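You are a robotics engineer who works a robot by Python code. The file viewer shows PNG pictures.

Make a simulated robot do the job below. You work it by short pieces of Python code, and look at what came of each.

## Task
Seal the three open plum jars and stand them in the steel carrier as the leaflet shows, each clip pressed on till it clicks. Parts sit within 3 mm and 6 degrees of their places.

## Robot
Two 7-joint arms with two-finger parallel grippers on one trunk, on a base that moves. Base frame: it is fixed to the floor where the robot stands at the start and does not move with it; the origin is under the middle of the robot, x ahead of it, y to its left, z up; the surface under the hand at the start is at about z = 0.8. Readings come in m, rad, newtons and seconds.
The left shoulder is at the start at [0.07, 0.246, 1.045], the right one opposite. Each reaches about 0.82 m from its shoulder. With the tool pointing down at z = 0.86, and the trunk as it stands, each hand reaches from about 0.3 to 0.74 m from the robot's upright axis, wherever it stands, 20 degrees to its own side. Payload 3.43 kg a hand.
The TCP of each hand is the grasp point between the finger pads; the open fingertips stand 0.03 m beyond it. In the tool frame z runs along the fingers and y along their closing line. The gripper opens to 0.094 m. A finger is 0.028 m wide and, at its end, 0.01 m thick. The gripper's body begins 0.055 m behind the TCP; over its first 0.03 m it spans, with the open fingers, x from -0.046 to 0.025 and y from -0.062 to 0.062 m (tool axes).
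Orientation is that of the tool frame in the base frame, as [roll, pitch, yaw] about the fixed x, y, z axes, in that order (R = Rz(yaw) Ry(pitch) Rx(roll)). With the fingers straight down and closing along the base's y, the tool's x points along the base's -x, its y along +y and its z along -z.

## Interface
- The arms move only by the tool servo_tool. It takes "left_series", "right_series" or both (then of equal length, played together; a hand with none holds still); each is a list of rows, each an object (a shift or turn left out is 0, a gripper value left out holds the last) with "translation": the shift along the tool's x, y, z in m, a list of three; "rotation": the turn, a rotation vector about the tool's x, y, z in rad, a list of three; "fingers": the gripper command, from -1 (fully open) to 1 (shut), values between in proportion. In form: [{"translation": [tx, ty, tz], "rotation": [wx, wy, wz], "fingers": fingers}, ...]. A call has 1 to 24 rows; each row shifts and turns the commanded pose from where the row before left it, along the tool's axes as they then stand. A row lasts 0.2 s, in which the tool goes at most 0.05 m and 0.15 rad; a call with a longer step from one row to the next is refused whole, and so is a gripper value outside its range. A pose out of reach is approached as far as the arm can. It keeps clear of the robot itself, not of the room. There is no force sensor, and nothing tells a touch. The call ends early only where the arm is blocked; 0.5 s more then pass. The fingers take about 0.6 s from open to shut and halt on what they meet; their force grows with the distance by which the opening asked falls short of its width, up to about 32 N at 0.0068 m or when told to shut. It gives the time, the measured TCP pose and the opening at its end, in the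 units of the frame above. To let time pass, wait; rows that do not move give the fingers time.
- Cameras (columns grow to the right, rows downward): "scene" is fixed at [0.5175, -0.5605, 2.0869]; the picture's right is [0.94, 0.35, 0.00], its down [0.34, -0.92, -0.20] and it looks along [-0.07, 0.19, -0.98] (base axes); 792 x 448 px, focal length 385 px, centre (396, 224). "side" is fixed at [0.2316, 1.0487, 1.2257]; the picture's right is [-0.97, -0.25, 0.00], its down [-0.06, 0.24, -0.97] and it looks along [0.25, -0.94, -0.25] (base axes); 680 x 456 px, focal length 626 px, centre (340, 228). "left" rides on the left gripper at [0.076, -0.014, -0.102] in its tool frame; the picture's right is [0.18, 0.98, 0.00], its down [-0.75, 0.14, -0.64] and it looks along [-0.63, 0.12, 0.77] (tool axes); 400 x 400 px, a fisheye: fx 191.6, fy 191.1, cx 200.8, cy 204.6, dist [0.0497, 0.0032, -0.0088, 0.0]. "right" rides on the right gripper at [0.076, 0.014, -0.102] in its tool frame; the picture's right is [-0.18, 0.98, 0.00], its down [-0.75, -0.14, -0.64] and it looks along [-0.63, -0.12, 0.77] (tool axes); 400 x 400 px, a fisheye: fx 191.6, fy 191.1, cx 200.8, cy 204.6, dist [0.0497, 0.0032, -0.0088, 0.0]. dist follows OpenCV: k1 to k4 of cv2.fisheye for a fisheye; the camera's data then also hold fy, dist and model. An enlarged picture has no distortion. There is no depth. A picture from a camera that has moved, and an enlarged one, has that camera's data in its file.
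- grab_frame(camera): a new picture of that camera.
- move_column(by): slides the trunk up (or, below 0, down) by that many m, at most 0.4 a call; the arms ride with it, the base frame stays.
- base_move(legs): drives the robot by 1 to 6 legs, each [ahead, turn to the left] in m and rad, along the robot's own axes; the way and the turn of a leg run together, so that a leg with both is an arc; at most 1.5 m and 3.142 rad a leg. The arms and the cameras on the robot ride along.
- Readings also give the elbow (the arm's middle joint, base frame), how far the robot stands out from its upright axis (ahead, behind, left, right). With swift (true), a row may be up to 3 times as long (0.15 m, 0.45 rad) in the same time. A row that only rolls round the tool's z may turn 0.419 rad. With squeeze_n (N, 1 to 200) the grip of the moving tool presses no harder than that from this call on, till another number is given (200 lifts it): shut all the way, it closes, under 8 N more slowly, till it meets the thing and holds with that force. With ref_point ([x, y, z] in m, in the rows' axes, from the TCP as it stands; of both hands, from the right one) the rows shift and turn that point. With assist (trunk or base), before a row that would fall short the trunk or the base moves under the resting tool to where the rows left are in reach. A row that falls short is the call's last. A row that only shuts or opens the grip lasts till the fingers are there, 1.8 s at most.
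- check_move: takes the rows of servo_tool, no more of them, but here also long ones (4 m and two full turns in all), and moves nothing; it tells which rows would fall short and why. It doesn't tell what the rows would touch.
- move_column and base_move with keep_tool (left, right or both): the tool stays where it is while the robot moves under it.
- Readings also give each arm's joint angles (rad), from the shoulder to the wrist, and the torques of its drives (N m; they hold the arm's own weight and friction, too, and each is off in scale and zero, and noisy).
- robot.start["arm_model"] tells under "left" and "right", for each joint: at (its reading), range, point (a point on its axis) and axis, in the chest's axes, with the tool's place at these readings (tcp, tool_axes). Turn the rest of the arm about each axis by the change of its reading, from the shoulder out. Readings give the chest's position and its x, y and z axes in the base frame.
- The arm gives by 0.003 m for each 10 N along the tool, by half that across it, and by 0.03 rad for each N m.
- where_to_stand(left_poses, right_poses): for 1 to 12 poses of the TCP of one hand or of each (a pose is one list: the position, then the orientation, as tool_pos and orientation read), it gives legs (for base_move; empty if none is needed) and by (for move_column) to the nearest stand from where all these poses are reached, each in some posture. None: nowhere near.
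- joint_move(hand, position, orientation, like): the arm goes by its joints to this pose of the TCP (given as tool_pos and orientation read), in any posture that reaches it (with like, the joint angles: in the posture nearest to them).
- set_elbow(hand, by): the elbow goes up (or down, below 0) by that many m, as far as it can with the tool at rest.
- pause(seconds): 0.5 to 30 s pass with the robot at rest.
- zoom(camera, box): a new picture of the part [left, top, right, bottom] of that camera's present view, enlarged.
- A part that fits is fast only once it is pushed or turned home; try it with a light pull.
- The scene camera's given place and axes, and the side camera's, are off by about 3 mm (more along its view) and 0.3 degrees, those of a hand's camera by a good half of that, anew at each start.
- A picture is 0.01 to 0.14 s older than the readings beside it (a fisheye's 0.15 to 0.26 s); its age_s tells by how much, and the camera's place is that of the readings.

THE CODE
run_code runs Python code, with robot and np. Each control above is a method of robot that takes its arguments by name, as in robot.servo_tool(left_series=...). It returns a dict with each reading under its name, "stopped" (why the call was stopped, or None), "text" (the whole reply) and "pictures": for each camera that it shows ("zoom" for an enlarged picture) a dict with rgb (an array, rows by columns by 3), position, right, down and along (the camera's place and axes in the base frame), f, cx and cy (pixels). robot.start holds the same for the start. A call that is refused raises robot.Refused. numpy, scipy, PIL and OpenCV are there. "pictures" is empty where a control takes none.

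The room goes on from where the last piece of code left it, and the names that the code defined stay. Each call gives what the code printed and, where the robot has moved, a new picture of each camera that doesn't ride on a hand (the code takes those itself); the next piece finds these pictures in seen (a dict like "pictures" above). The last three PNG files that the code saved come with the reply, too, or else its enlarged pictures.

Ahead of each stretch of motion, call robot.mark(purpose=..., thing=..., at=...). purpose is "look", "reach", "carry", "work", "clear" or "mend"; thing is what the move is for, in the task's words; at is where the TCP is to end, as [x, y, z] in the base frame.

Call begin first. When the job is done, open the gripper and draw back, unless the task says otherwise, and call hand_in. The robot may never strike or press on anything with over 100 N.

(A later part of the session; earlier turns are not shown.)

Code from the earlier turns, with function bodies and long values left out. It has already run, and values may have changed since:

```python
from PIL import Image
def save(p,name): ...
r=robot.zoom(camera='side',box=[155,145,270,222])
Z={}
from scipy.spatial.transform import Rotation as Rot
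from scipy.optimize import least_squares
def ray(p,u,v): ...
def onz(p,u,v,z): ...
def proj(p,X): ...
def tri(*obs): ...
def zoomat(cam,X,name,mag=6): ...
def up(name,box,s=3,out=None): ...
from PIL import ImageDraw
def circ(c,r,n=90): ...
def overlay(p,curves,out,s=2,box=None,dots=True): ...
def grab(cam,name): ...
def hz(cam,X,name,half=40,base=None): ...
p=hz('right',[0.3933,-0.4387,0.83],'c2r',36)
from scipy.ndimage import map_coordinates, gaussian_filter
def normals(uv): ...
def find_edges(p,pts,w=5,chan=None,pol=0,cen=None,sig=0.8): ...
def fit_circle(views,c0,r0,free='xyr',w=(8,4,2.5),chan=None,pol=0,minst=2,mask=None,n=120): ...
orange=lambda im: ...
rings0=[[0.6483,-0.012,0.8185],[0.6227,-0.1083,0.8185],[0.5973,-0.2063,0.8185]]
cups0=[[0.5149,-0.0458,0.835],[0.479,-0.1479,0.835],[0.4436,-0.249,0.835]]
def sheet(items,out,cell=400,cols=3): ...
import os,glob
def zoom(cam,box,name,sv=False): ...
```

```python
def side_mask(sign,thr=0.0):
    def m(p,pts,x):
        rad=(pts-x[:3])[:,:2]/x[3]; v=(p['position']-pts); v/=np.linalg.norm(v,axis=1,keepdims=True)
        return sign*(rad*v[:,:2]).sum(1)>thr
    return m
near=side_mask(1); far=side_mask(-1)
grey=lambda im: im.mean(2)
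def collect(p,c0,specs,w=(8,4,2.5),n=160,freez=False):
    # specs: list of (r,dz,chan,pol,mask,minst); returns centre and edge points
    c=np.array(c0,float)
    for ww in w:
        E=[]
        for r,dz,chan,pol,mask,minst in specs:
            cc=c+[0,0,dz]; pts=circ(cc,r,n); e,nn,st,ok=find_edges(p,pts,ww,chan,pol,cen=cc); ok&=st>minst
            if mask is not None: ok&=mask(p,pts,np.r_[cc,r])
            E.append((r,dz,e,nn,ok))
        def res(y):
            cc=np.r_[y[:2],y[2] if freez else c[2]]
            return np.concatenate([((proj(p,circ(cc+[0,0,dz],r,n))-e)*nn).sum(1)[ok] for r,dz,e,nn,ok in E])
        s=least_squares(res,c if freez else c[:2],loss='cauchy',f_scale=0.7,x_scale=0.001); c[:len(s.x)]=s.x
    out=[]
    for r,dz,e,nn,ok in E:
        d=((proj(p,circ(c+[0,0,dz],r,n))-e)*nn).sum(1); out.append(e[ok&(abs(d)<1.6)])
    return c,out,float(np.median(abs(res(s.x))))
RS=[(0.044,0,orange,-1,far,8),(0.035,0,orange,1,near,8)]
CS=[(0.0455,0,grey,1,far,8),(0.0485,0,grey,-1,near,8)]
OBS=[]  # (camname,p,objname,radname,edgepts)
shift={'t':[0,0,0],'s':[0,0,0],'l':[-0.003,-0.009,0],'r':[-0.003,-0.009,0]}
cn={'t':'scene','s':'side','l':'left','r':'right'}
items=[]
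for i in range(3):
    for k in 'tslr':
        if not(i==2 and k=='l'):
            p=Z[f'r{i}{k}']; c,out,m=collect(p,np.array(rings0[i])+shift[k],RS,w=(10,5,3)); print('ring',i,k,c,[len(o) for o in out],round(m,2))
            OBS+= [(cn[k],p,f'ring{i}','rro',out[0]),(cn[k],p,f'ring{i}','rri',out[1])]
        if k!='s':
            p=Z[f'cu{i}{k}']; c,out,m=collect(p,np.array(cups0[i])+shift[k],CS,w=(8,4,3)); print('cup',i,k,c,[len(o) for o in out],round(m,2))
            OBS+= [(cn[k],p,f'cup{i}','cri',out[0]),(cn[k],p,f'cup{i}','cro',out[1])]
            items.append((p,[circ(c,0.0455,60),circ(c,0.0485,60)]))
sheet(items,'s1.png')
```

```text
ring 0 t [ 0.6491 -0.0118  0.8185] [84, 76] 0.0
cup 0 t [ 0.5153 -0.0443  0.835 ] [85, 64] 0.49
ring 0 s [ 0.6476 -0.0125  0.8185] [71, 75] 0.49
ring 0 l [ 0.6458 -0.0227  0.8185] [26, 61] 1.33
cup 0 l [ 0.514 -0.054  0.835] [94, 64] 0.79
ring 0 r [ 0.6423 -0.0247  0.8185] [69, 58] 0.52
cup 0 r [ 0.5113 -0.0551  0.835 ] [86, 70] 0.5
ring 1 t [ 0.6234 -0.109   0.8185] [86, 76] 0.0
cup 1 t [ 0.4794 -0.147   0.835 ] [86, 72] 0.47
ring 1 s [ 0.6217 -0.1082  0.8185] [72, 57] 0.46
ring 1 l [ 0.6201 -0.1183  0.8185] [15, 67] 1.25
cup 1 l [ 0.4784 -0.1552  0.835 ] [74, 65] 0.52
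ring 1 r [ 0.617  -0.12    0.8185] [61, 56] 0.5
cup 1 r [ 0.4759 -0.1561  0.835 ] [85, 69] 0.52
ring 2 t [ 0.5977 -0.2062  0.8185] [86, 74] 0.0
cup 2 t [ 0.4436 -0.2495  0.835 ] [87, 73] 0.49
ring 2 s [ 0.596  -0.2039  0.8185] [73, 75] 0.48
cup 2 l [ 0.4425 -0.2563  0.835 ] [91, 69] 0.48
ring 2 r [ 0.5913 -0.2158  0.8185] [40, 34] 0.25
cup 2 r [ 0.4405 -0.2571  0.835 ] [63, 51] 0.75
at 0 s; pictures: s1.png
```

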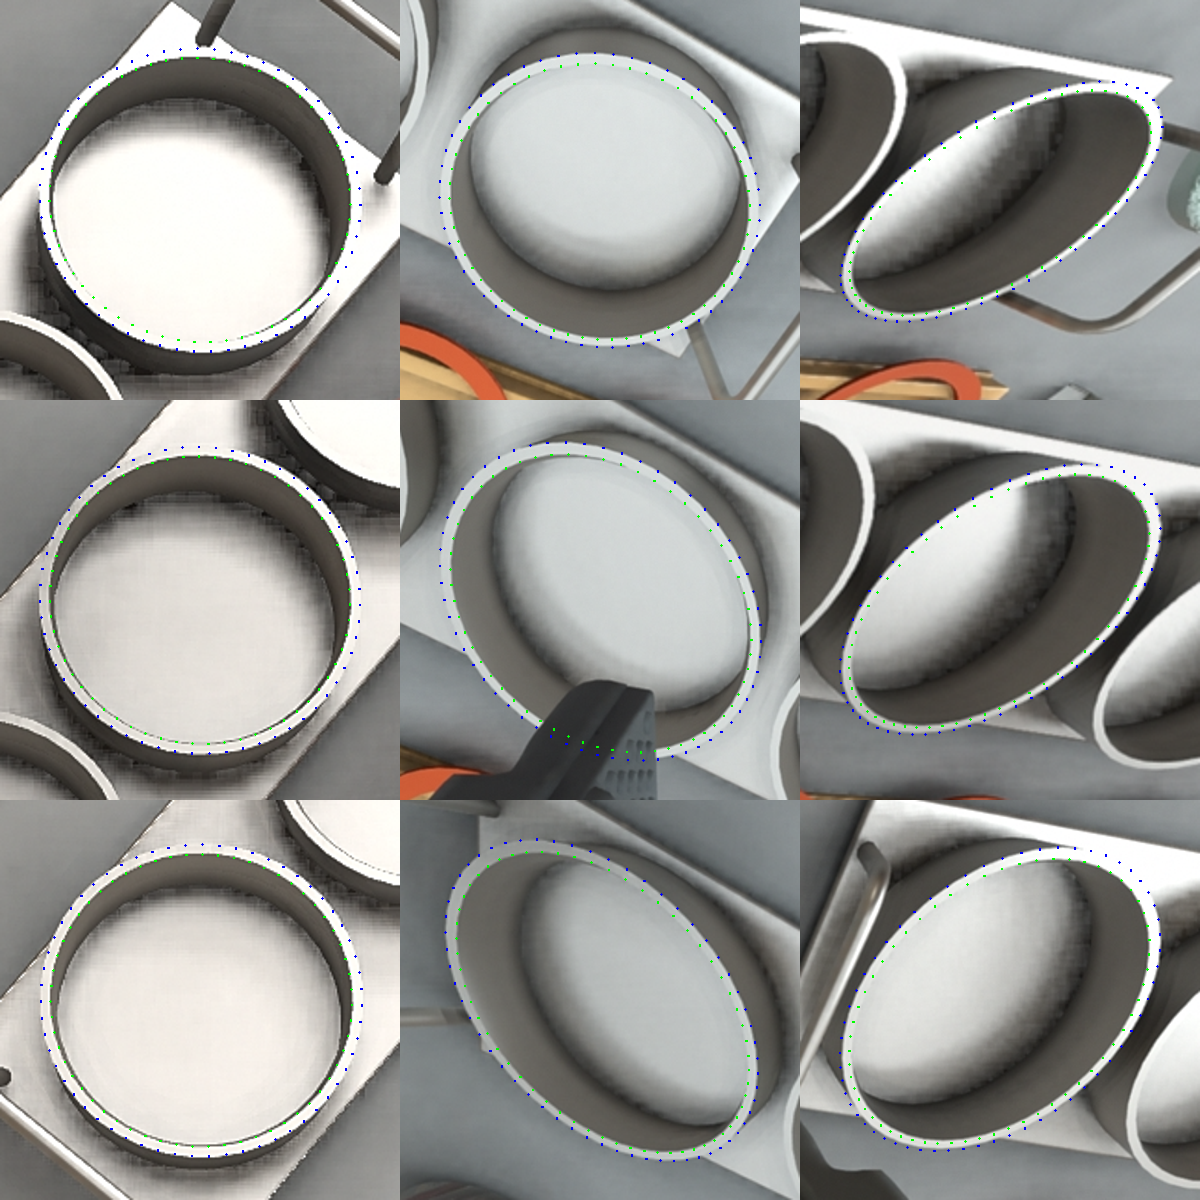

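```python
def Rm(o): return Rot.from_euler('xyz',o).as_matrix()
ST=robot.start
def pose(h,r=None):
    r=r or ST
    return np.array(r[h+'_tool_pos']),Rm(r[h+'_orientation'])
def seg(a,b,n=12): return np.linspace(a,b,n)
def finger_curves(P,R,op):
    cs=[]
    for s in(-1,1):
        y0=s*op/2;y1=s*(op/2+0.01)
        q=[[-.014,y0,.03],[.014,y0,.03],[.014,y1,.03],[-.014,y1,.03]]
        c=[seg(q[i],q[(i+1)%4],8) for i in range(4)]+[seg([x,y0,.03],[x,y0,-.03],16) for x in(-.014,.014)]
        cs.append(P+np.concatenate(c)@R.T)
    return cs
items=[]
for h in('left','right'):
    P,R=pose(h)
    for cam in('side','scene'):
        p=zoomat(cam,P,f'f_{h}_{cam}',6)
        items.append((p,finger_curves(P,R,0.094)))
sheet(items,'s1.png',cell=700,cols=2)
items=[]
for h in('left','right'):
    P,R=pose(h)
    for s in (-1,1):
        p=hz(h,P+R@[0,s*0.05,0.015],f'f_{h}_{s}',40)
        items.append((p,finger_curves(P,R,0.094),(0,0,400,400)))
sheet(items,'s2.png',cell=700,cols=2)
```

```text
at 0 s; pictures: s1.png, s2.png
```

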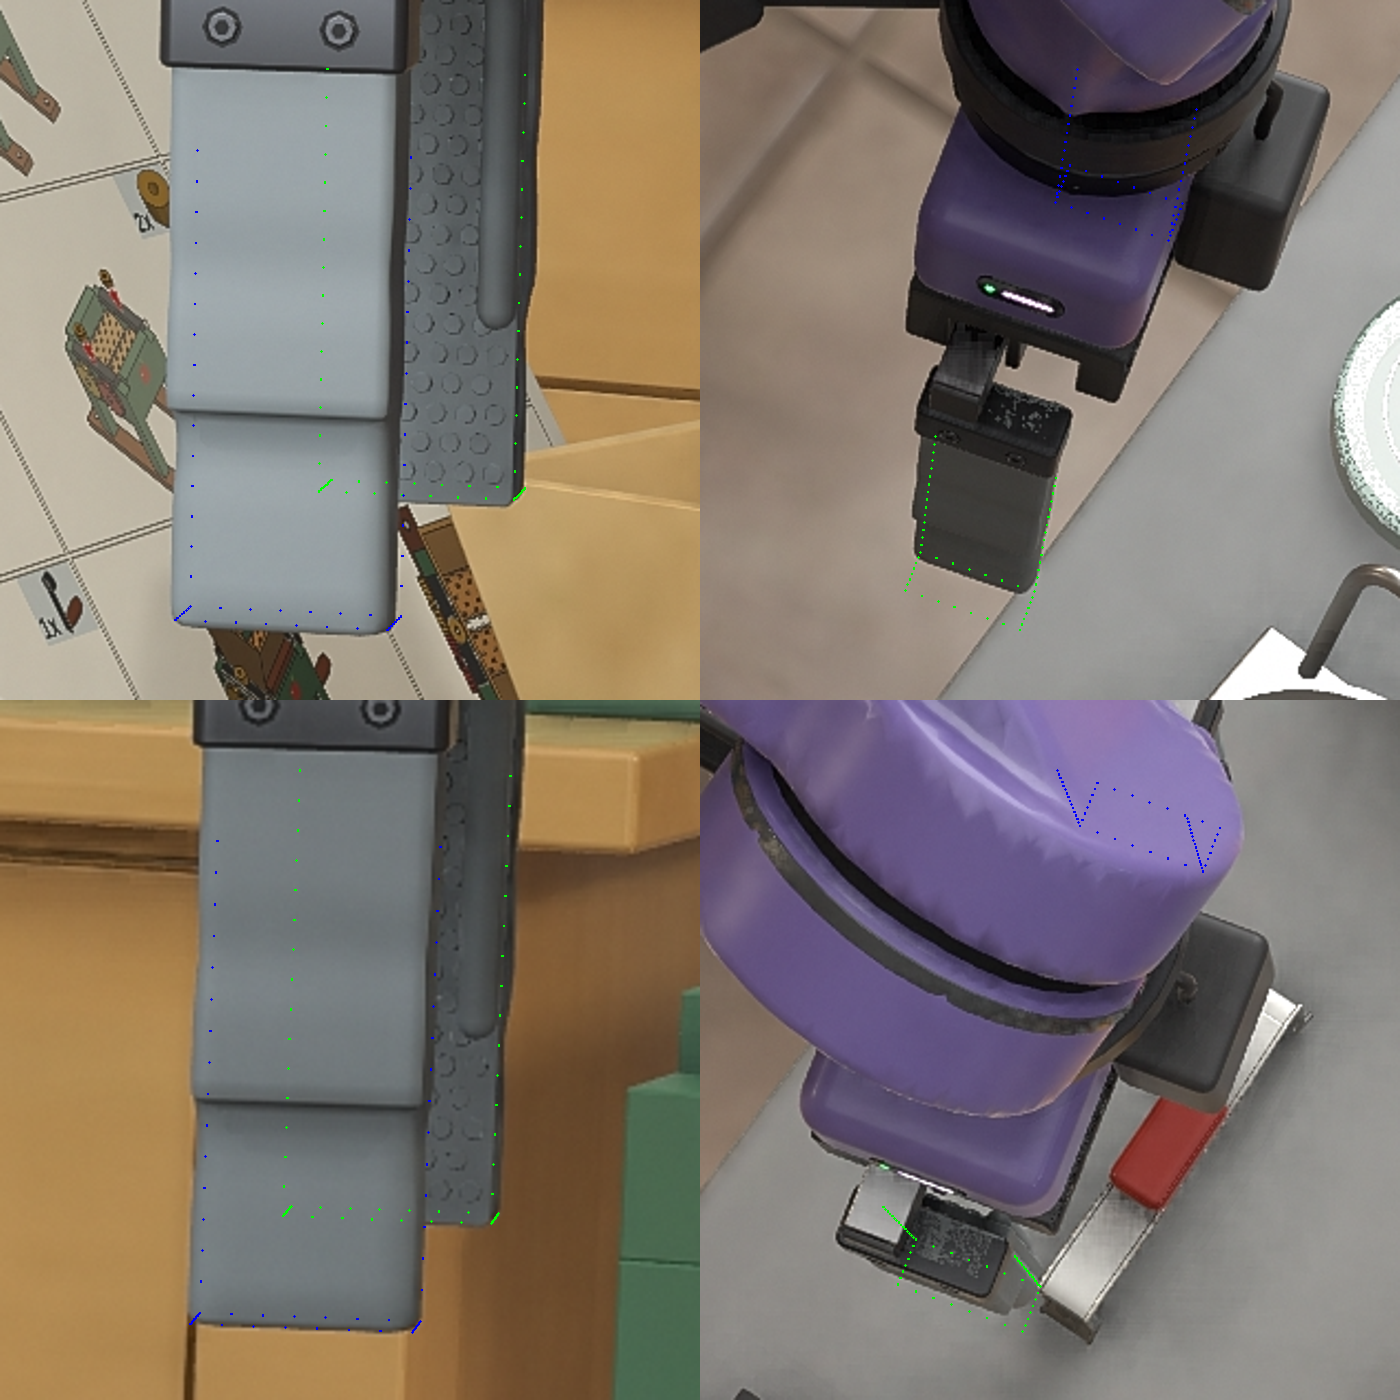

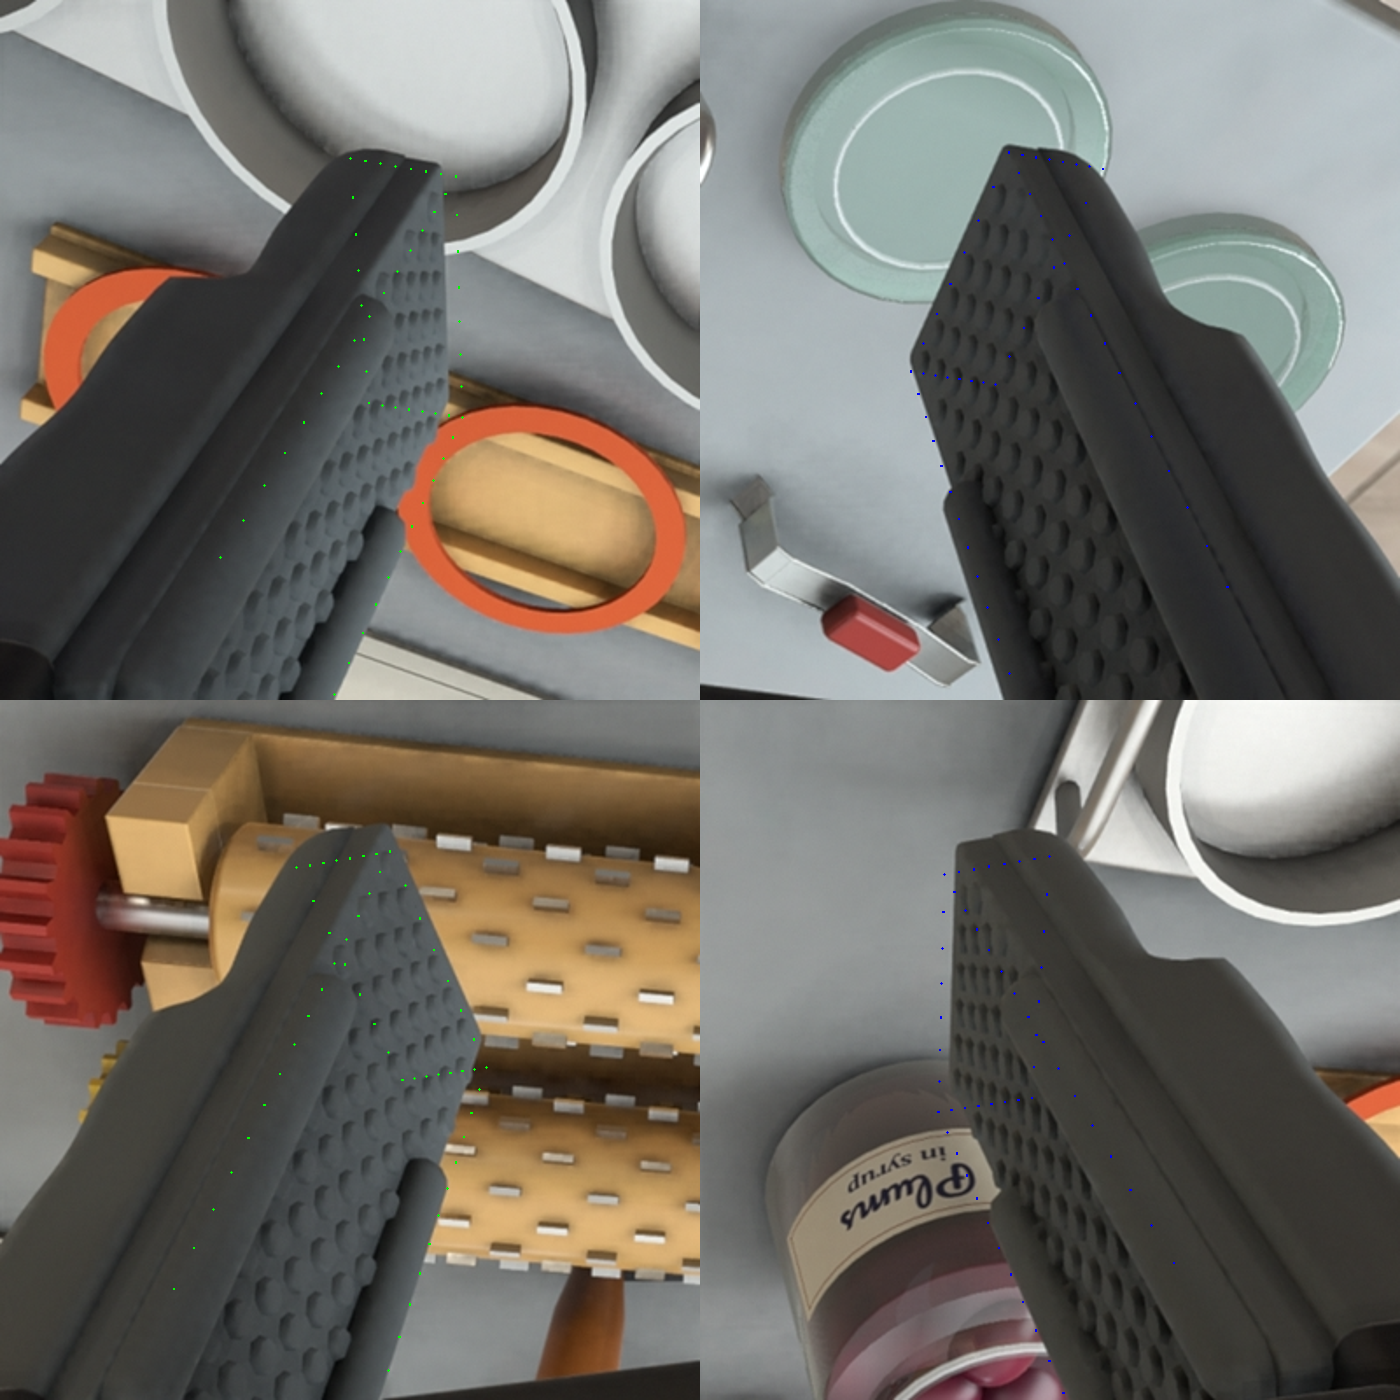

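```python
def autobox(p,curves):
    uv=proj(p,np.concatenate(curves)); c=(uv.min(0)+uv.max(0))/2; h=(uv.max(0)-uv.min(0)).max()/2*1.25
    box=tuple(int(round(a)) for a in (c[0]-h,c[1]-h)); h=int(2*h); return (box[0],box[1],box[0]+h,box[1]+h)
PTS=[] # cam,p,hand,local point fn,uv,sigma
def addfix(h,cam,loc,uvs):
    P,R=pose(h); p=Z[f'f_{h}_{cam}']; b=autobox(p,finger_curves(P,R,0.094)); s=700/(b[2]-b[0])
    PTS.append((cam,p,P+R@np.array(loc),np.array(uvs)/s+b[:2],0.0006))
addfix('left','side',[0,0.057,0.03],(285,630)); addfix('left','side',[0.014,-0.047,0.03],(516,506))
addfix('right','side',[0,0.057,0.03],(306,629.5)); addfix('right','side',[0.014,-0.047,0.03],(493,525))
addfix('left','scene',[0,-0.057,0.03],(271,576))
FING=[('left',-1,1,(440,164)),('left',-1,-1,(447,397)),('left',1,1,(304,146)),('left',1,-1,(210,358)),
      ('right',-1,1,(389,125)),('right',-1,-1,(481,343)),('right',1,1,(256,143)),('right',1,-1,(249,385))]
CAMS=['scene','side','left','right']
def corr(p,d):
    A=np.stack([p['right'],p['down'],p['along']],1); q=dict(p)
    q['position']=p['position']+A@d[3:]; B=A@Rot.from_rotvec(d[:3]).as_matrix()
    q['right'],q['down'],q['along']=B.T; return q
def rays(p,uv):
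    uv=np.atleast_2d(uv)
    d=p['along']+((uv[:,0]-p['cx'])/p['f'])[:,None]*p['right']+((uv[:,1]-p['cy'])/p['f'])[:,None]*p['down']
    return d
def circ_res(p,e,c,r):
    d=rays(p,e); X=p['position']+d*((c[2]-p['position'][2])/d[:,2])[:,None]
    rad=X[:,:2]-c[:2]; n=np.linalg.norm(rad,axis=1); rad/=n[:,None]
    Y=np.c_[c[:2]+rad*r,np.full(len(e),c[2])]; T=np.c_[-rad[:,1],rad[:,0],0*n]
    a=proj(p,Y); t=proj(p,Y+1e-4*T)-a; t/=np.linalg.norm(t,axis=1,keepdims=True)
    dd=(a-e); sc=((Y-p['position'])@p['along'])/p['f']
    return (dd[:,0]*t[:,1]-dd[:,1]*t[:,0])*sc   # metres
names={}; x0=[]
def addv(n,v):
    v=np.atleast_1d(v); names[n]=slice(len(x0),len(x0)+len(v)); x0.extend(v)
for c in CAMS: addv(c,np.zeros(6))
for i in range(3): addv(f'ring{i}',np.array(rings0[i][:2])+[-.002,-.009]); addv(f'cup{i}',np.array(cups0[i][:2])+[-.002,-.009])
addv('zring',0.817);addv('zcup',0.834);addv('rro',.044);addv('rri',.035);addv('cri',.0455);addv('cro',.0485);addv('fing',[0.014,0.047,0.03])
x0=np.array(x0)
def BAres(x,detail=False):
    g=lambda n:x[names[n]]; out=[]
    for cam,p,o,rn,e in OBS:
        if len(e)<5: continue
        c=np.r_[g(o),g('z'+o[:-1])]; rr=circ_res(corr(p,g(cam)),e,c,g(rn)[0]); out.append(rr/0.00015/np.sqrt(len(e)/4))
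        if detail: print(cam,o,rn,round(rr.std()*1e3,2),round(abs(rr).max()*1e3,2))
    for cam,p,X,uv,sg in PTS:
        q=corr(p,g(cam)); rr=(proj(q,X)[0]-uv)*((X-q['position'])@q['along'])/q['f']; out.append(rr/sg)
        if detail: print(cam,rr*1e3)
    for h,s,sx,uv in FING:
        P,R=pose(h); f=g('fing'); X=P+R@[sx*f[0],s*f[1],f[2]]; q=corr(Z[f'f_{h}_{s}'],g(h))
        rr=(proj(q,X)[0]-np.array(uv)/1.75)*((X-q['position'])@q['along'])/q['f']; out.append(rr/0.0004)
        if detail: print(h,s,sx,rr*1e3)
    out.append((g('fing')-[0.0138,0.047,0.0298])/[0.0005,0.001,0.0005])
    for c in CAMS:
        k=1 if c in('scene','side') else 0.6
        out.append(g(c)/(k*np.array([.0052,.0052,.0052,.003,.003,.006])))
    return np.concatenate(out)
sol=least_squares(BAres,x0,x_scale=0.001)
cov=np.linalg.inv(sol.jac.T@sol.jac); sd=np.sqrt(np.diag(cov))
for n,s in names.items(): print(n,sol.x[s],'+-',sd[s])
BAres(sol.x,True); print(sol.cost)
```

```text
scene [-0.0037 -0.0009  0.0025 -0.0003  0.0017  0.0069] +- [0.0015 0.0015 0.0009 0.0018 0.0019 0.0012]
side [-0.0006  0.0012 -0.0037 -0.0009 -0.0009  0.0033] +- [0.0009 0.0011 0.001  0.0013 0.001  0.0023]
left [-0.0004  0.0022 -0.0005  0.0006  0.0013  0.0005] +- [0.001  0.0013 0.0007 0.0003 0.0004 0.0005]
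right [-0.0023 -0.0015 -0.0001 -0.0001  0.0026  0.0004] +- [0.001  0.0008 0.0007 0.0002 0.0004 0.0006]
ring0 [ 0.6495 -0.0202] +- [0.0005 0.0004]
cup0 [ 0.5162 -0.0525] +- [0.0004 0.0003]
ring1 [ 0.6237 -0.1167] +- [0.0005 0.0003]
cup1 [ 0.4803 -0.1544] +- [0.0004 0.0002]
ring2 [ 0.5978 -0.2134] +- [0.0004 0.0003]
cup2 [ 0.4445 -0.2562] +- [0.0004 0.0002]
zring [0.8156] +- [0.0006]
zcup [0.8331] +- [0.0005]
rro [0.0438] +- [0.0001]
rri [0.0348] +- [0.0001]
cri [0.0454] +- [0.0001]
cro [0.0485] +- [0.0001]
fing [0.0137 0.0475 0.0298] +- [0.0002 0.0002 0.0004]
scene ring0 rro 0.08 0.3
scene ring0 rri 0.07 0.19
scene cup0 cri 0.08 0.18
scene cup0 cro 0.12 0.31
side ring0 rro 0.05 0.11
side ring0 rri 0.05 0.11
left ring0 rro 0.07 0.15
left ring0 rri 0.06 0.15
left cup0 cri 0.06 0.15
left cup0 cro 0.07 0.18
right ring0 rro 0.09 0.27
right ring0 rri 0.1 0.24
right cup0 cri 0.11 0.31
right cup0 cro 0.13 0.52
scene ring1 rro 0.07 0.17
scene ring1 rri 0.09 0.25
scene cup1 cri 0.08 0.21
scene cup1 cro 0.07 0.16
side ring1 rro 0.04 0.11
side ring1 rri 0.1 0.52
left ring1 rro 0.05 0.11
left ring1 rri 0.07 0.15
left cup1 cri 0.06 0.29
left cup1 cro 0.07 0.19
right ring1 rro 0.09 0.29
right ring1 rri 0.07 0.24
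right cup1 cri 0.08 0.21
right cup1 cro 0.13 0.66
scene ring2 rro 0.09 0.22
scene ring2 rri 0.05 0.14
scene cup2 cri 0.08 0.2
scene cup2 cro 0.08 0.24
side ring2 rro 0.04 0.09
side ring2 rri 0.07 0.15
left cup2 cri 0.08 0.21
left cup2 cro 0.1 0.29
right ring2 rro 0.07 0.17
right ring2 rri 0.07 0.28
right cup2 cri 0.06 0.16
right cup2 cro 0.17 1.08
side [-0.3415 -0.3631]
side [-0.0578 -0.5397]
side [-0.3716  0.3046]
side [0.0047 0.339 ]
scene [-0.6357  0.0603]
left -1 1 [-0.1015 -0.0295]
left -1 -1 [-0.0434  0.5187]
left 1 1 [ 0.1792 -0.2769]
left 1 -1 [-0.0229  0.0961]
right -1 1 [-0.0992  0.1205]
right -1 -1 [ 0.2271 -0.3363]
right 1 1 [-0.0705  0.2857]
right 1 -1 [-0.0459 -0.3036]
36.37757798447034
at 0 s; pictures: none, as the robot has not moved
```

```python
CAL={c:sol.x[names[c]].copy() for c in CAMS}
RAW={}
def Zm(cam,X,name,mag=6,half=40):
    """corrected zoom centred on X"""
    if cam in('scene','side'):
        p0=corr(ST['pictures'][cam],CAL[cam]); u,v=proj(p0,np.array(X))[0]; H,W=p0['rgb'].shape[:2]; w=W/mag/2;h=H/mag/2
    else:
        p0=corr(robot.grab_frame(camera=cam)['pictures'][cam],CAL[cam]); u,v=proj(p0,np.array(X))[0]; H=W=400; w=h=half
    u=np.clip(u,w,W-w);v=np.clip(v,h,H-h)
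    p=robot.zoom(camera=cam,box=[float(u-w),float(v-h),float(u+w),float(v+h)])['pictures']['zoom']
    RAW[name]=(cam,p); Z[name]=corr(p,CAL[cam]); return Z[name]
RING=[np.r_[sol.x[names[f'ring{i}']],0.8156] for i in range(3)]
CUP=[np.r_[sol.x[names[f'cup{i}']],0.8331] for i in range(3)]
U=CUP[0]-CUP[2]; U/=np.linalg.norm(U); N=np.array([U[1],-U[0],0]); TH=np.arctan2(N[1],N[0]); print(U,N,np.degrees(TH))
EZ=np.array([0,0,1.])
def big(p,out,box=None,s=2):
    im=Image.fromarray(p['rgb'])
    if box: im=im.crop(box)
    im.resize((int(im.width*s),int(im.height*s)),Image.BICUBIC).save(out)
p=Zm('side',[0.675,0.123,0.82],'k1s',7); big(p,'s1.png')
p=Zm('side',[0.569,0.19,0.808],'l1s',6); big(p,'s2.png')
p=Zm('left',[0.675,0.123,0.82],'k1l',half=25); big(p,'s3.png')
```

```text
[0.3323 0.9432 0.    ] [ 0.9432 -0.3323  0.    ] -19.4068522558626
at 0 s; pictures: s1.png, s2.png, s3.png
```

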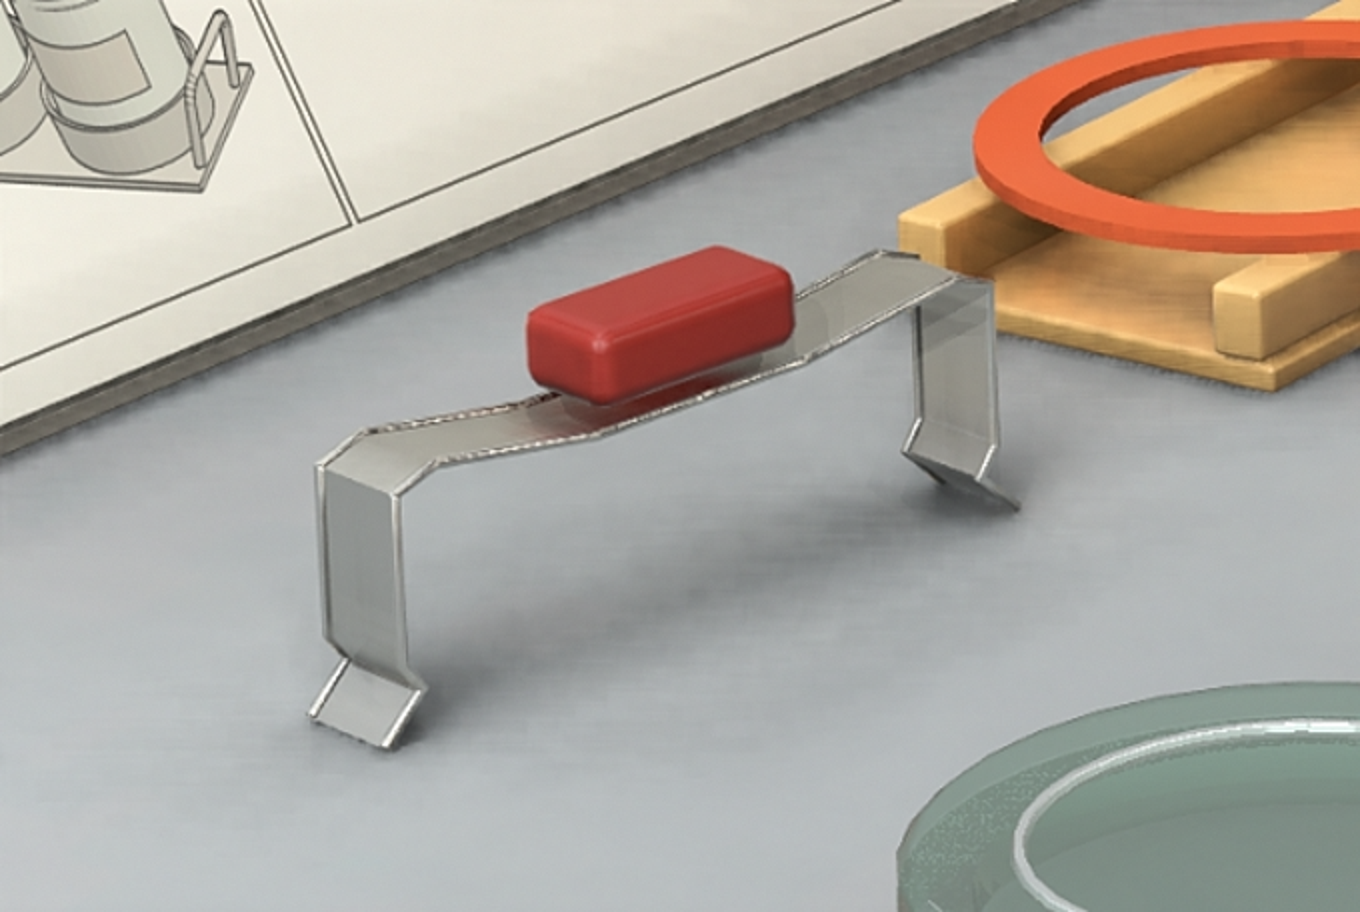

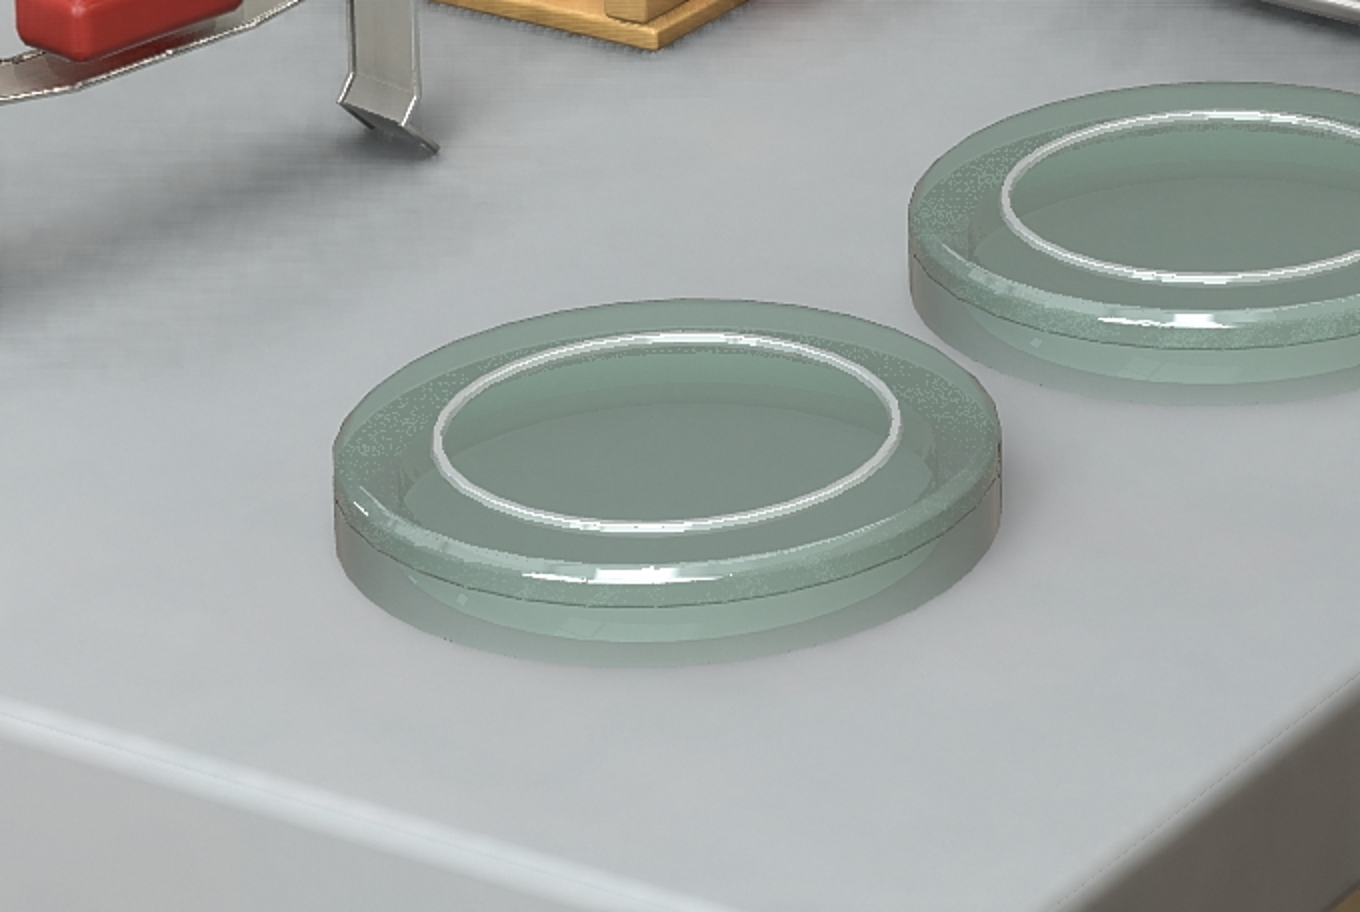

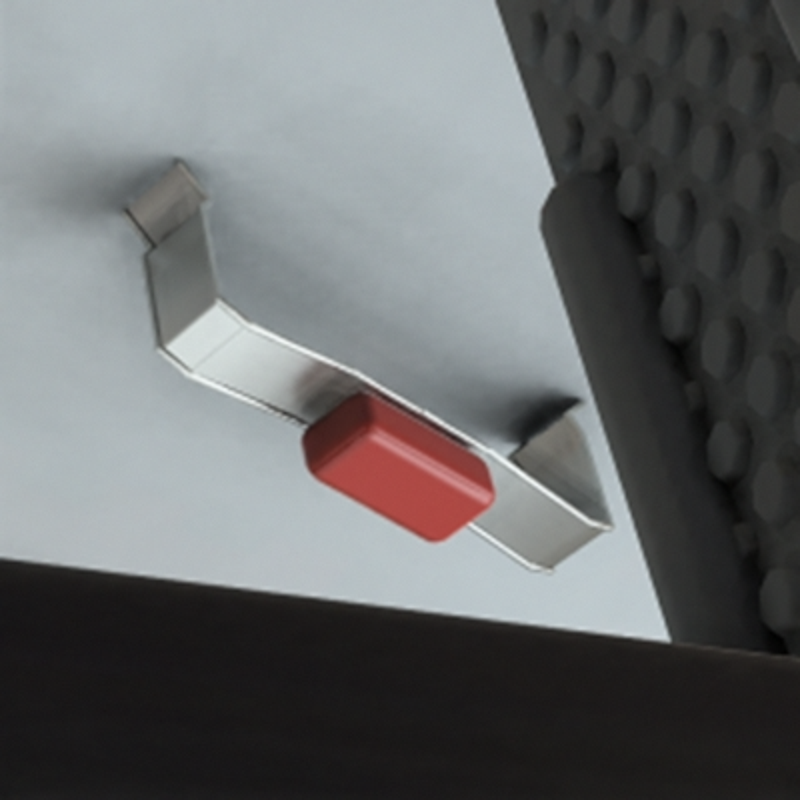

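```python
S_=[('tip',1,1,309,718),('tip',1,-1,390,748),('hook',1,1,346,660),('hook',1,-1,424,688),('lb',1,1,325,637),('lb',1,-1,408,668),('lt',1,1,318,466),('lt',1,-1,396,496),('sh',1,1,362,432),('sh',1,-1,434,463),('mid',1,-1,600,436),('mid',-1,-1,803,362),('sh',-1,1,882,251),('sh',-1,-1,953,277),('lt',-1,-1,993,284),('lb',-1,-1,997,445),('lb',-1,1,919,420),('hook',-1,1,905,452),('hook',-1,-1,980,482),('tip',-1,-1,1018,510)]
L_=[('tip',-1,-1,180,159),('tip',-1,1,124,210),('lt',-1,-1,219,299),('lt',-1,1,159,347),('sh',-1,-1,248,324),('sh',-1,1,190,376),('mid',-1,-1,358,371),('mid',1,-1,490,450),('lt',1,-1,612,528),('lt',1,1,553,572),('sh',1,-1,592,523),('sh',1,1,533,568),('tip',1,-1,581,401)]
keys=['tip','hook','lb','lt','sh','mid']
def f(x):
    a=x[2]; n=np.array([np.cos(a),np.sin(a),0]);u=np.array([-np.sin(a),np.cos(a),0]); out=[]
    for p,LL in((Z['k1s'],S_),(Z['k1l'],L_)):
        for k,su,sn,uu,vv in LL:
            i=keys.index(k); X=np.r_[x[:2],x[5+2*i]]+u*su*x[4+2*i]+n*sn*x[3]
            out+=list(proj(p,X)[0]-np.array([uu,vv])/2)
    return out
s=least_squares(f,[.675,.123,-.5,.007,.05,.8,.043,.806,.046,.81,.046,.832,.04,.835,.015,.833],x_scale=.001)
print(s.x[:4],np.degrees(s.x[2])); print(dict(zip(keys,s.x[4:].reshape(-1,2).round(4).tolist()))); print(np.abs(s.fun).max())
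PROF=s.x[4:].reshape(-1,2).copy(); K1=s.x[:3].copy()
print('knob top',tri((Z['k1s'],660/2,293/2),(Z['k1l'],402/2,482/2)))
print('knob corner',tri((Z['k1s'],598/2,340/2),(Z['k1l'],494/2,497/2)))
# lids
LID0=[[0.570,0.189,0.813],[0.523,0.095,0.813],[0.346,-0.656,0.813]]
items=[]
for i,cams in enumerate([('side','scene','left'),('side','scene','left'),('scene','right')]):
    vs=[Zm(c,LID0[i],f'l{i}{c}',half=36) for c in cams]
    for p in vs: items.append((p,[circ(LID0[i],0.030,60),circ(np.array(LID0[i])-[0,0,.003],0.044,60),circ(np.array(LID0[i])-[0,0,.013],0.044,60)]))
sheet(items,'s1.png',cell=500)
```

```text
[ 0.6764  0.1234 -0.4525  0.0072] -25.925455222402384
{'tip': [0.0494, 0.7996], 'hook': [0.0436, 0.8053], 'lb': [0.0462, 0.8091], 'lt': [0.0464, 0.8309], 'sh': [0.0404, 0.8334], 'mid': [0.0158, 0.8294]}
2.055295642879287
knob top (array([0.6764, 0.123 , 0.8408]), [0.00034765099396610535, 0.0003476509939660433])
knob corner (array([0.677 , 0.1393, 0.8408]), [0.0002832857500650557, 0.00028328575006524243])
at 0 s; pictures: s1.png
```

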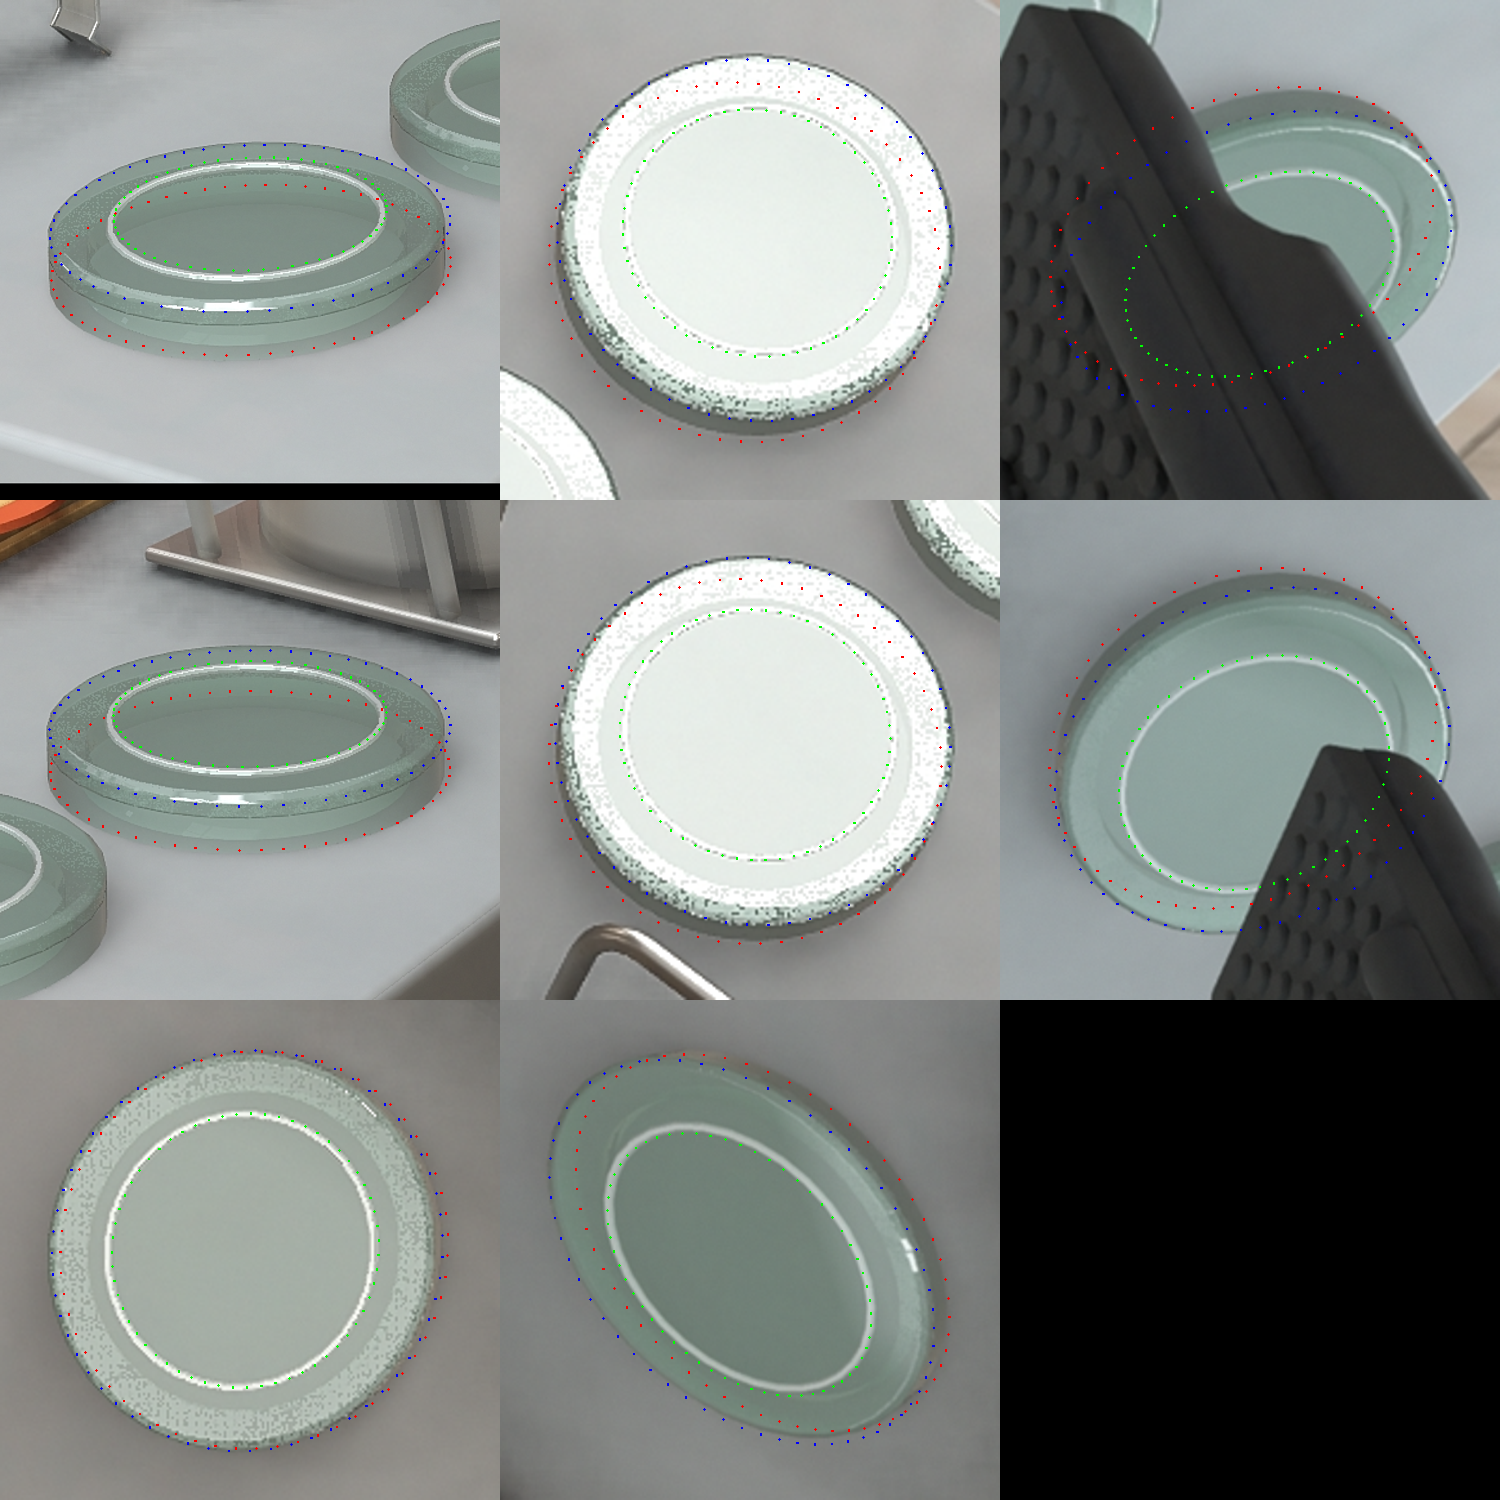

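```python
def find_ridge(p,pts,w,sig,chan,sgn=1):
    img=gaussian_filter(chan(p['rgb'].astype(float)),0.7)
    uv=proj(p,pts); n=normals(uv); ext=4*sig
    s=np.arange(-w-ext,w+ext+.01,0.25); P=uv[:,None,:]+s[None,:,None]*n[:,None,:]
    prof=map_coordinates(img,[P[...,1]-.5,P[...,0]-.5],order=3,mode='nearest')
    from scipy.ndimage import gaussian_filter1d
    G=-sgn*gaussian_filter1d(prof,sig*4,axis=1,order=2)*(sig*4)**2
    k=abs(s)<=w; G=G[:,k]; s=s[k]; i=G.argmax(1); H,W=img.shape
    ok=(i>0)&(i<len(s)-1)&(uv[:,0]>w)&(uv[:,0]<W-w)&(uv[:,1]>w)&(uv[:,1]<H-w)
    return uv+s[i][:,None]*n,n,G.max(1),ok
minc=lambda im: im.min(2)
def fit_ridge(views,c0,r0,free='xy',w=(8,4,2.5),sig=1.5,minst=3,n=140,mask=None,verbose=False):
    x=np.array([*c0,r0],float); idx=['xyzr'.index(k) for k in free]
    for ww in w:
        E=[]
        for p in views:
            pts=circ(x[:3],x[3],n); e,nn,st,ok=find_ridge(p,pts,ww,sig,minc); ok&=st>minst
            if mask is not None: ok&=mask(p,pts,x)
            E.append((p,e,nn,ok))
        def res(y):
            xx=x.copy(); xx[idx]=y; pts=circ(xx[:3],xx[3],n)
            return np.concatenate([((proj(p,pts)-e)*nn).sum(1)[ok] for p,e,nn,ok in E])
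        s=least_squares(res,x[idx],loss='cauchy',f_scale=0.6,x_scale=0.001); x[idx]=s.x
    rr=res(s.x); return x,round(float(np.median(abs(rr))),2),len(rr)
for i,cams in enumerate([('side','left'),('side','left'),('scene','right')]):
    print(i,fit_ridge([Z[f'l{i}{c}'] for c in cams],LID0[i],0.03,'xyzr'))
    for c in cams: print('   ',c,fit_ridge([Z[f'l{i}{c}']],np.r_[LID0[i][:2],0.812],0.03,'xyr'))
JAR0=[[0.574,-0.357,0.912],[0.702,-0.412,0.912],[0.755,-0.613,0.912]]
items=[]
for i in range(3):
    vs=[Zm(c,JAR0[i],f'j{i}{c}',half=25) for c in ('scene','side','left')]
    x,m,n=fit_ridge(vs[:2],JAR0[i],0.0325,'xyzr'); print(i,x,m,n)
    for p in vs: print('   ',fit_ridge([p],x[:3],x[3],'xyr'))
    for p in vs: items.append((p,[circ(x[:3],x[3],60),circ(x[:3]-[0,0,.008],0.044,60),circ(x[:3]-[0,0,.015],0.044,60)]))
sheet(items,'s1.png',cell=500)
```

```text
0 (array([0.5703, 0.1909, 0.8123, 0.0299]), 0.24, 195)
    side (array([0.5705, 0.1904, 0.812 , 0.0299]), 0.25, 140)
    left (array([0.5704, 0.1912, 0.812 , 0.0299]), 0.02, 55)
1 (array([0.5237, 0.0961, 0.8123, 0.0299]), 0.24, 245)
    side (array([0.5239, 0.0955, 0.812 , 0.0299]), 0.27, 140)
    left (array([0.5238, 0.0963, 0.812 , 0.0299]), 0.02, 105)
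2 (array([ 0.3447, -0.6566,  0.8106,  0.0299]), 0.24, 280)
    scene (array([ 0.3448, -0.6565,  0.812 ,  0.0299]), 0.01, 140)
    right (array([ 0.3447, -0.6556,  0.812 ,  0.0298]), 0.01, 140)
0 [ 0.574  -0.3552  0.9133  0.0323] 0.23 267
    (array([ 0.574 , -0.3552,  0.9133,  0.0323]), 0.01, 140)
    (array([ 0.5742, -0.3551,  0.9133,  0.0322]), 0.26, 128)
    (array([ 0.5742, -0.3548,  0.9133,  0.0324]), 0.26, 125)
1 [ 0.7027 -0.4113  0.9131  0.0323] 0.23 265
    (array([ 0.7027, -0.4113,  0.9131,  0.0323]), 0.01, 140)
    (array([ 0.7027, -0.4113,  0.9131,  0.0323]), 0.25, 125)
    (array([ 0.7025, -0.4111,  0.9131,  0.0324]), 0.24, 140)
2 [ 0.7542 -0.6137  0.9127  0.0324] 0.23 242
    (array([ 0.7541, -0.6137,  0.9127,  0.0324]), 0.01, 140)
    (array([ 0.7545, -0.6134,  0.9127,  0.032 ]), 0.22, 104)
    (array([ 0.7543, -0.6149,  0.9127,  0.0334]), 0.31, 55)
at 0 s; pictures: s1.png
```

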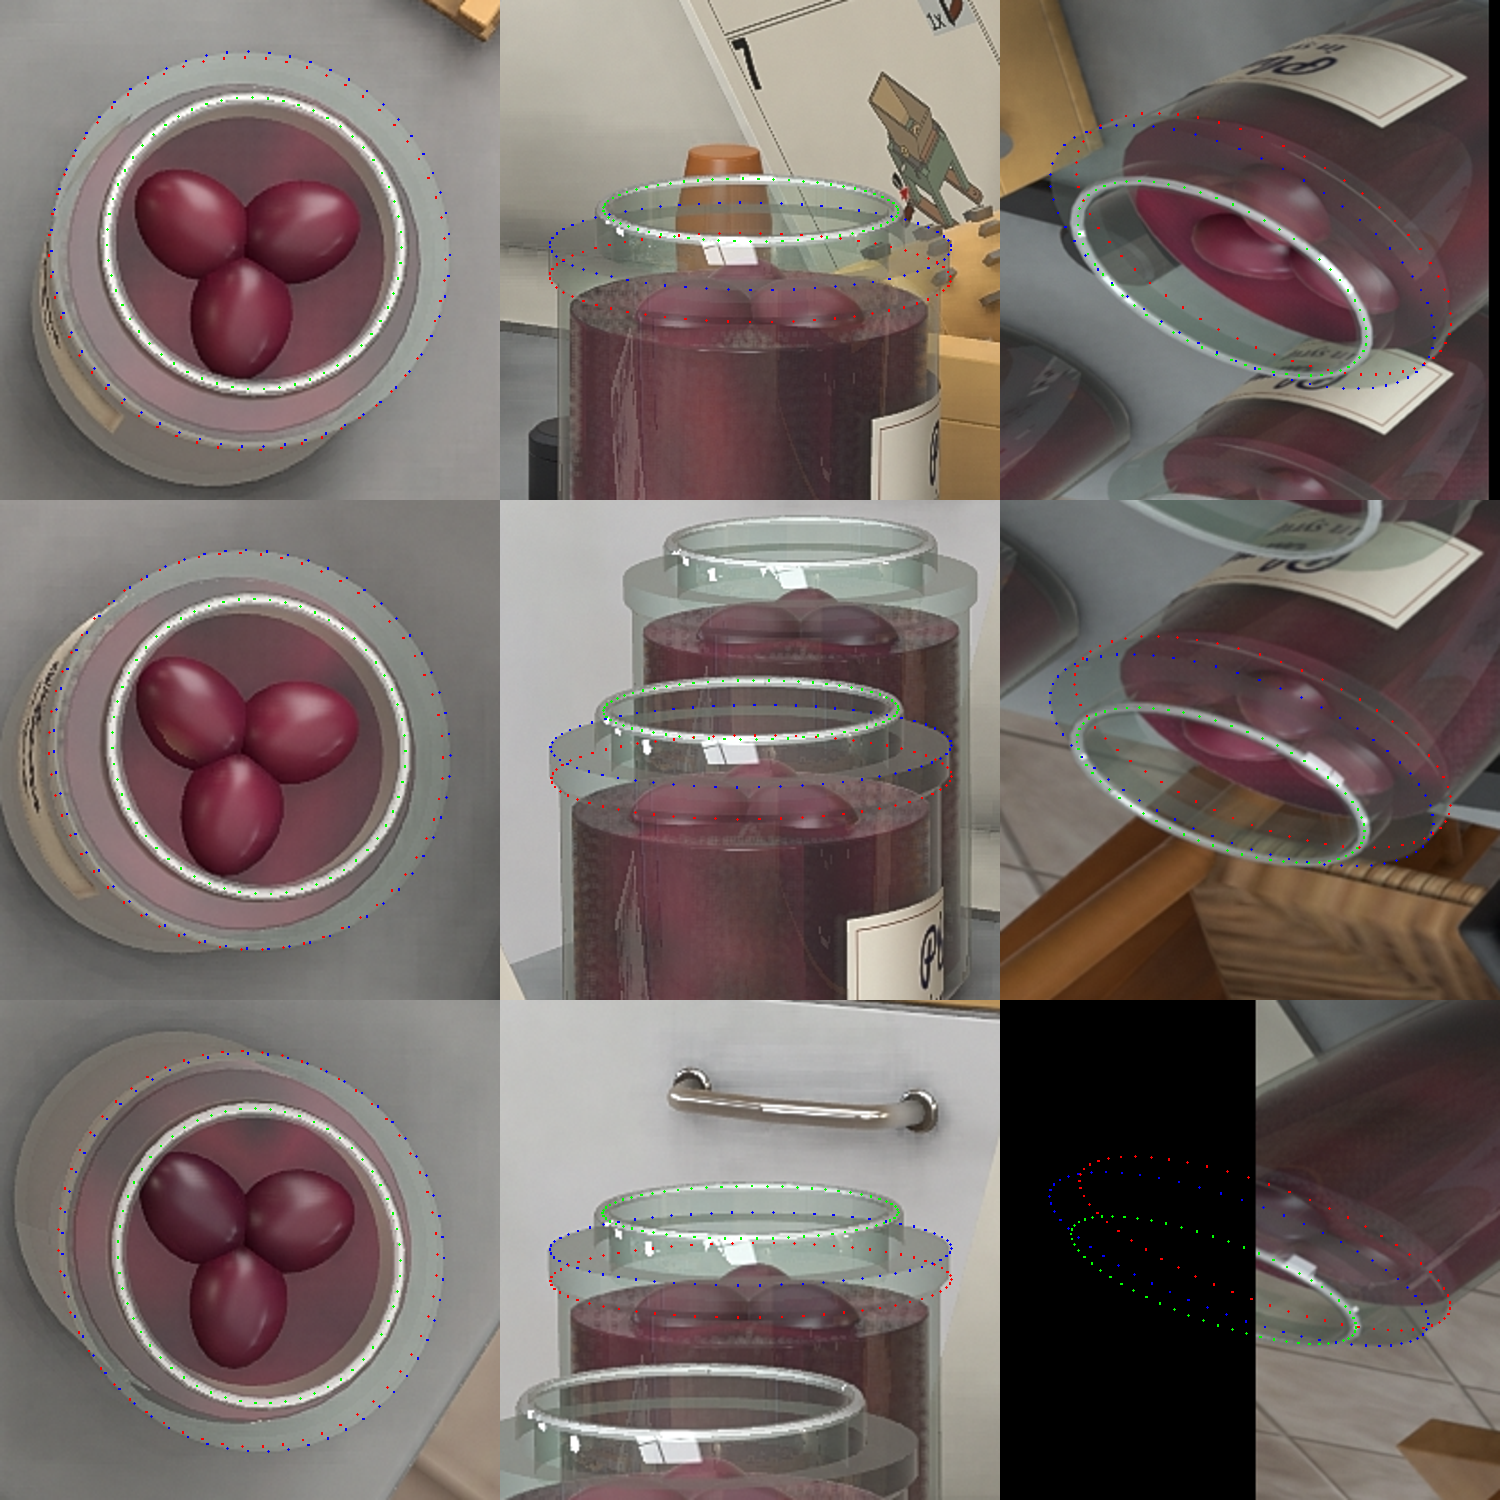

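```python
JAR=[np.array([0.574,-0.3551,0.913]),np.array([0.7027,-0.4113,0.913]),np.array([0.7542,-0.6137,0.913])]
LID=[np.array([0.5704,0.191,0.812]),np.array([0.5238,0.0962,0.812]),np.array([0.3447,-0.656,0.812])]
a=Zm('left',JAR[2]-[0,0,.05],'t1',half=35); b=Zm('left',JAR[1]-[0,0,.05],'t2',half=35); c=Zm('right',JAR[0]-[0,0,.05],'t3',half=35)
d=Zm('scene',JAR[2]-[0,0,.05],'t4',7); e=Zm('side',JAR[1]-[0,0,.05],'t5',6); f_=Zm('side',JAR[0]-[0,0,.05],'t6',6)
def cyl(c,z,r=0.0425): return np.array([[c[0]+r*np.cos(a),c[1]+r*np.sin(a),z] for a in np.radians(np.arange(0,360,10))])
def tick(c,ang,r=0.0425): return seg([c[0]+r*np.cos(ang),c[1]+r*np.sin(ang),0.80],[c[0]+r*np.cos(ang),c[1]+r*np.sin(ang),0.90],20)
sheet([(p,[cyl(JAR[i],0.85),tick(JAR[i],TH+np.pi),tick(JAR[i],TH+np.pi-np.radians(40)),tick(JAR[i],TH+np.pi+np.radians(40))]) for p,i in((a,2),(b,1),(c,0),(d,2),(e,1),(f_,0))],'s1.png',cell=560)
```

```text
at 0 s; pictures: s1.png
```

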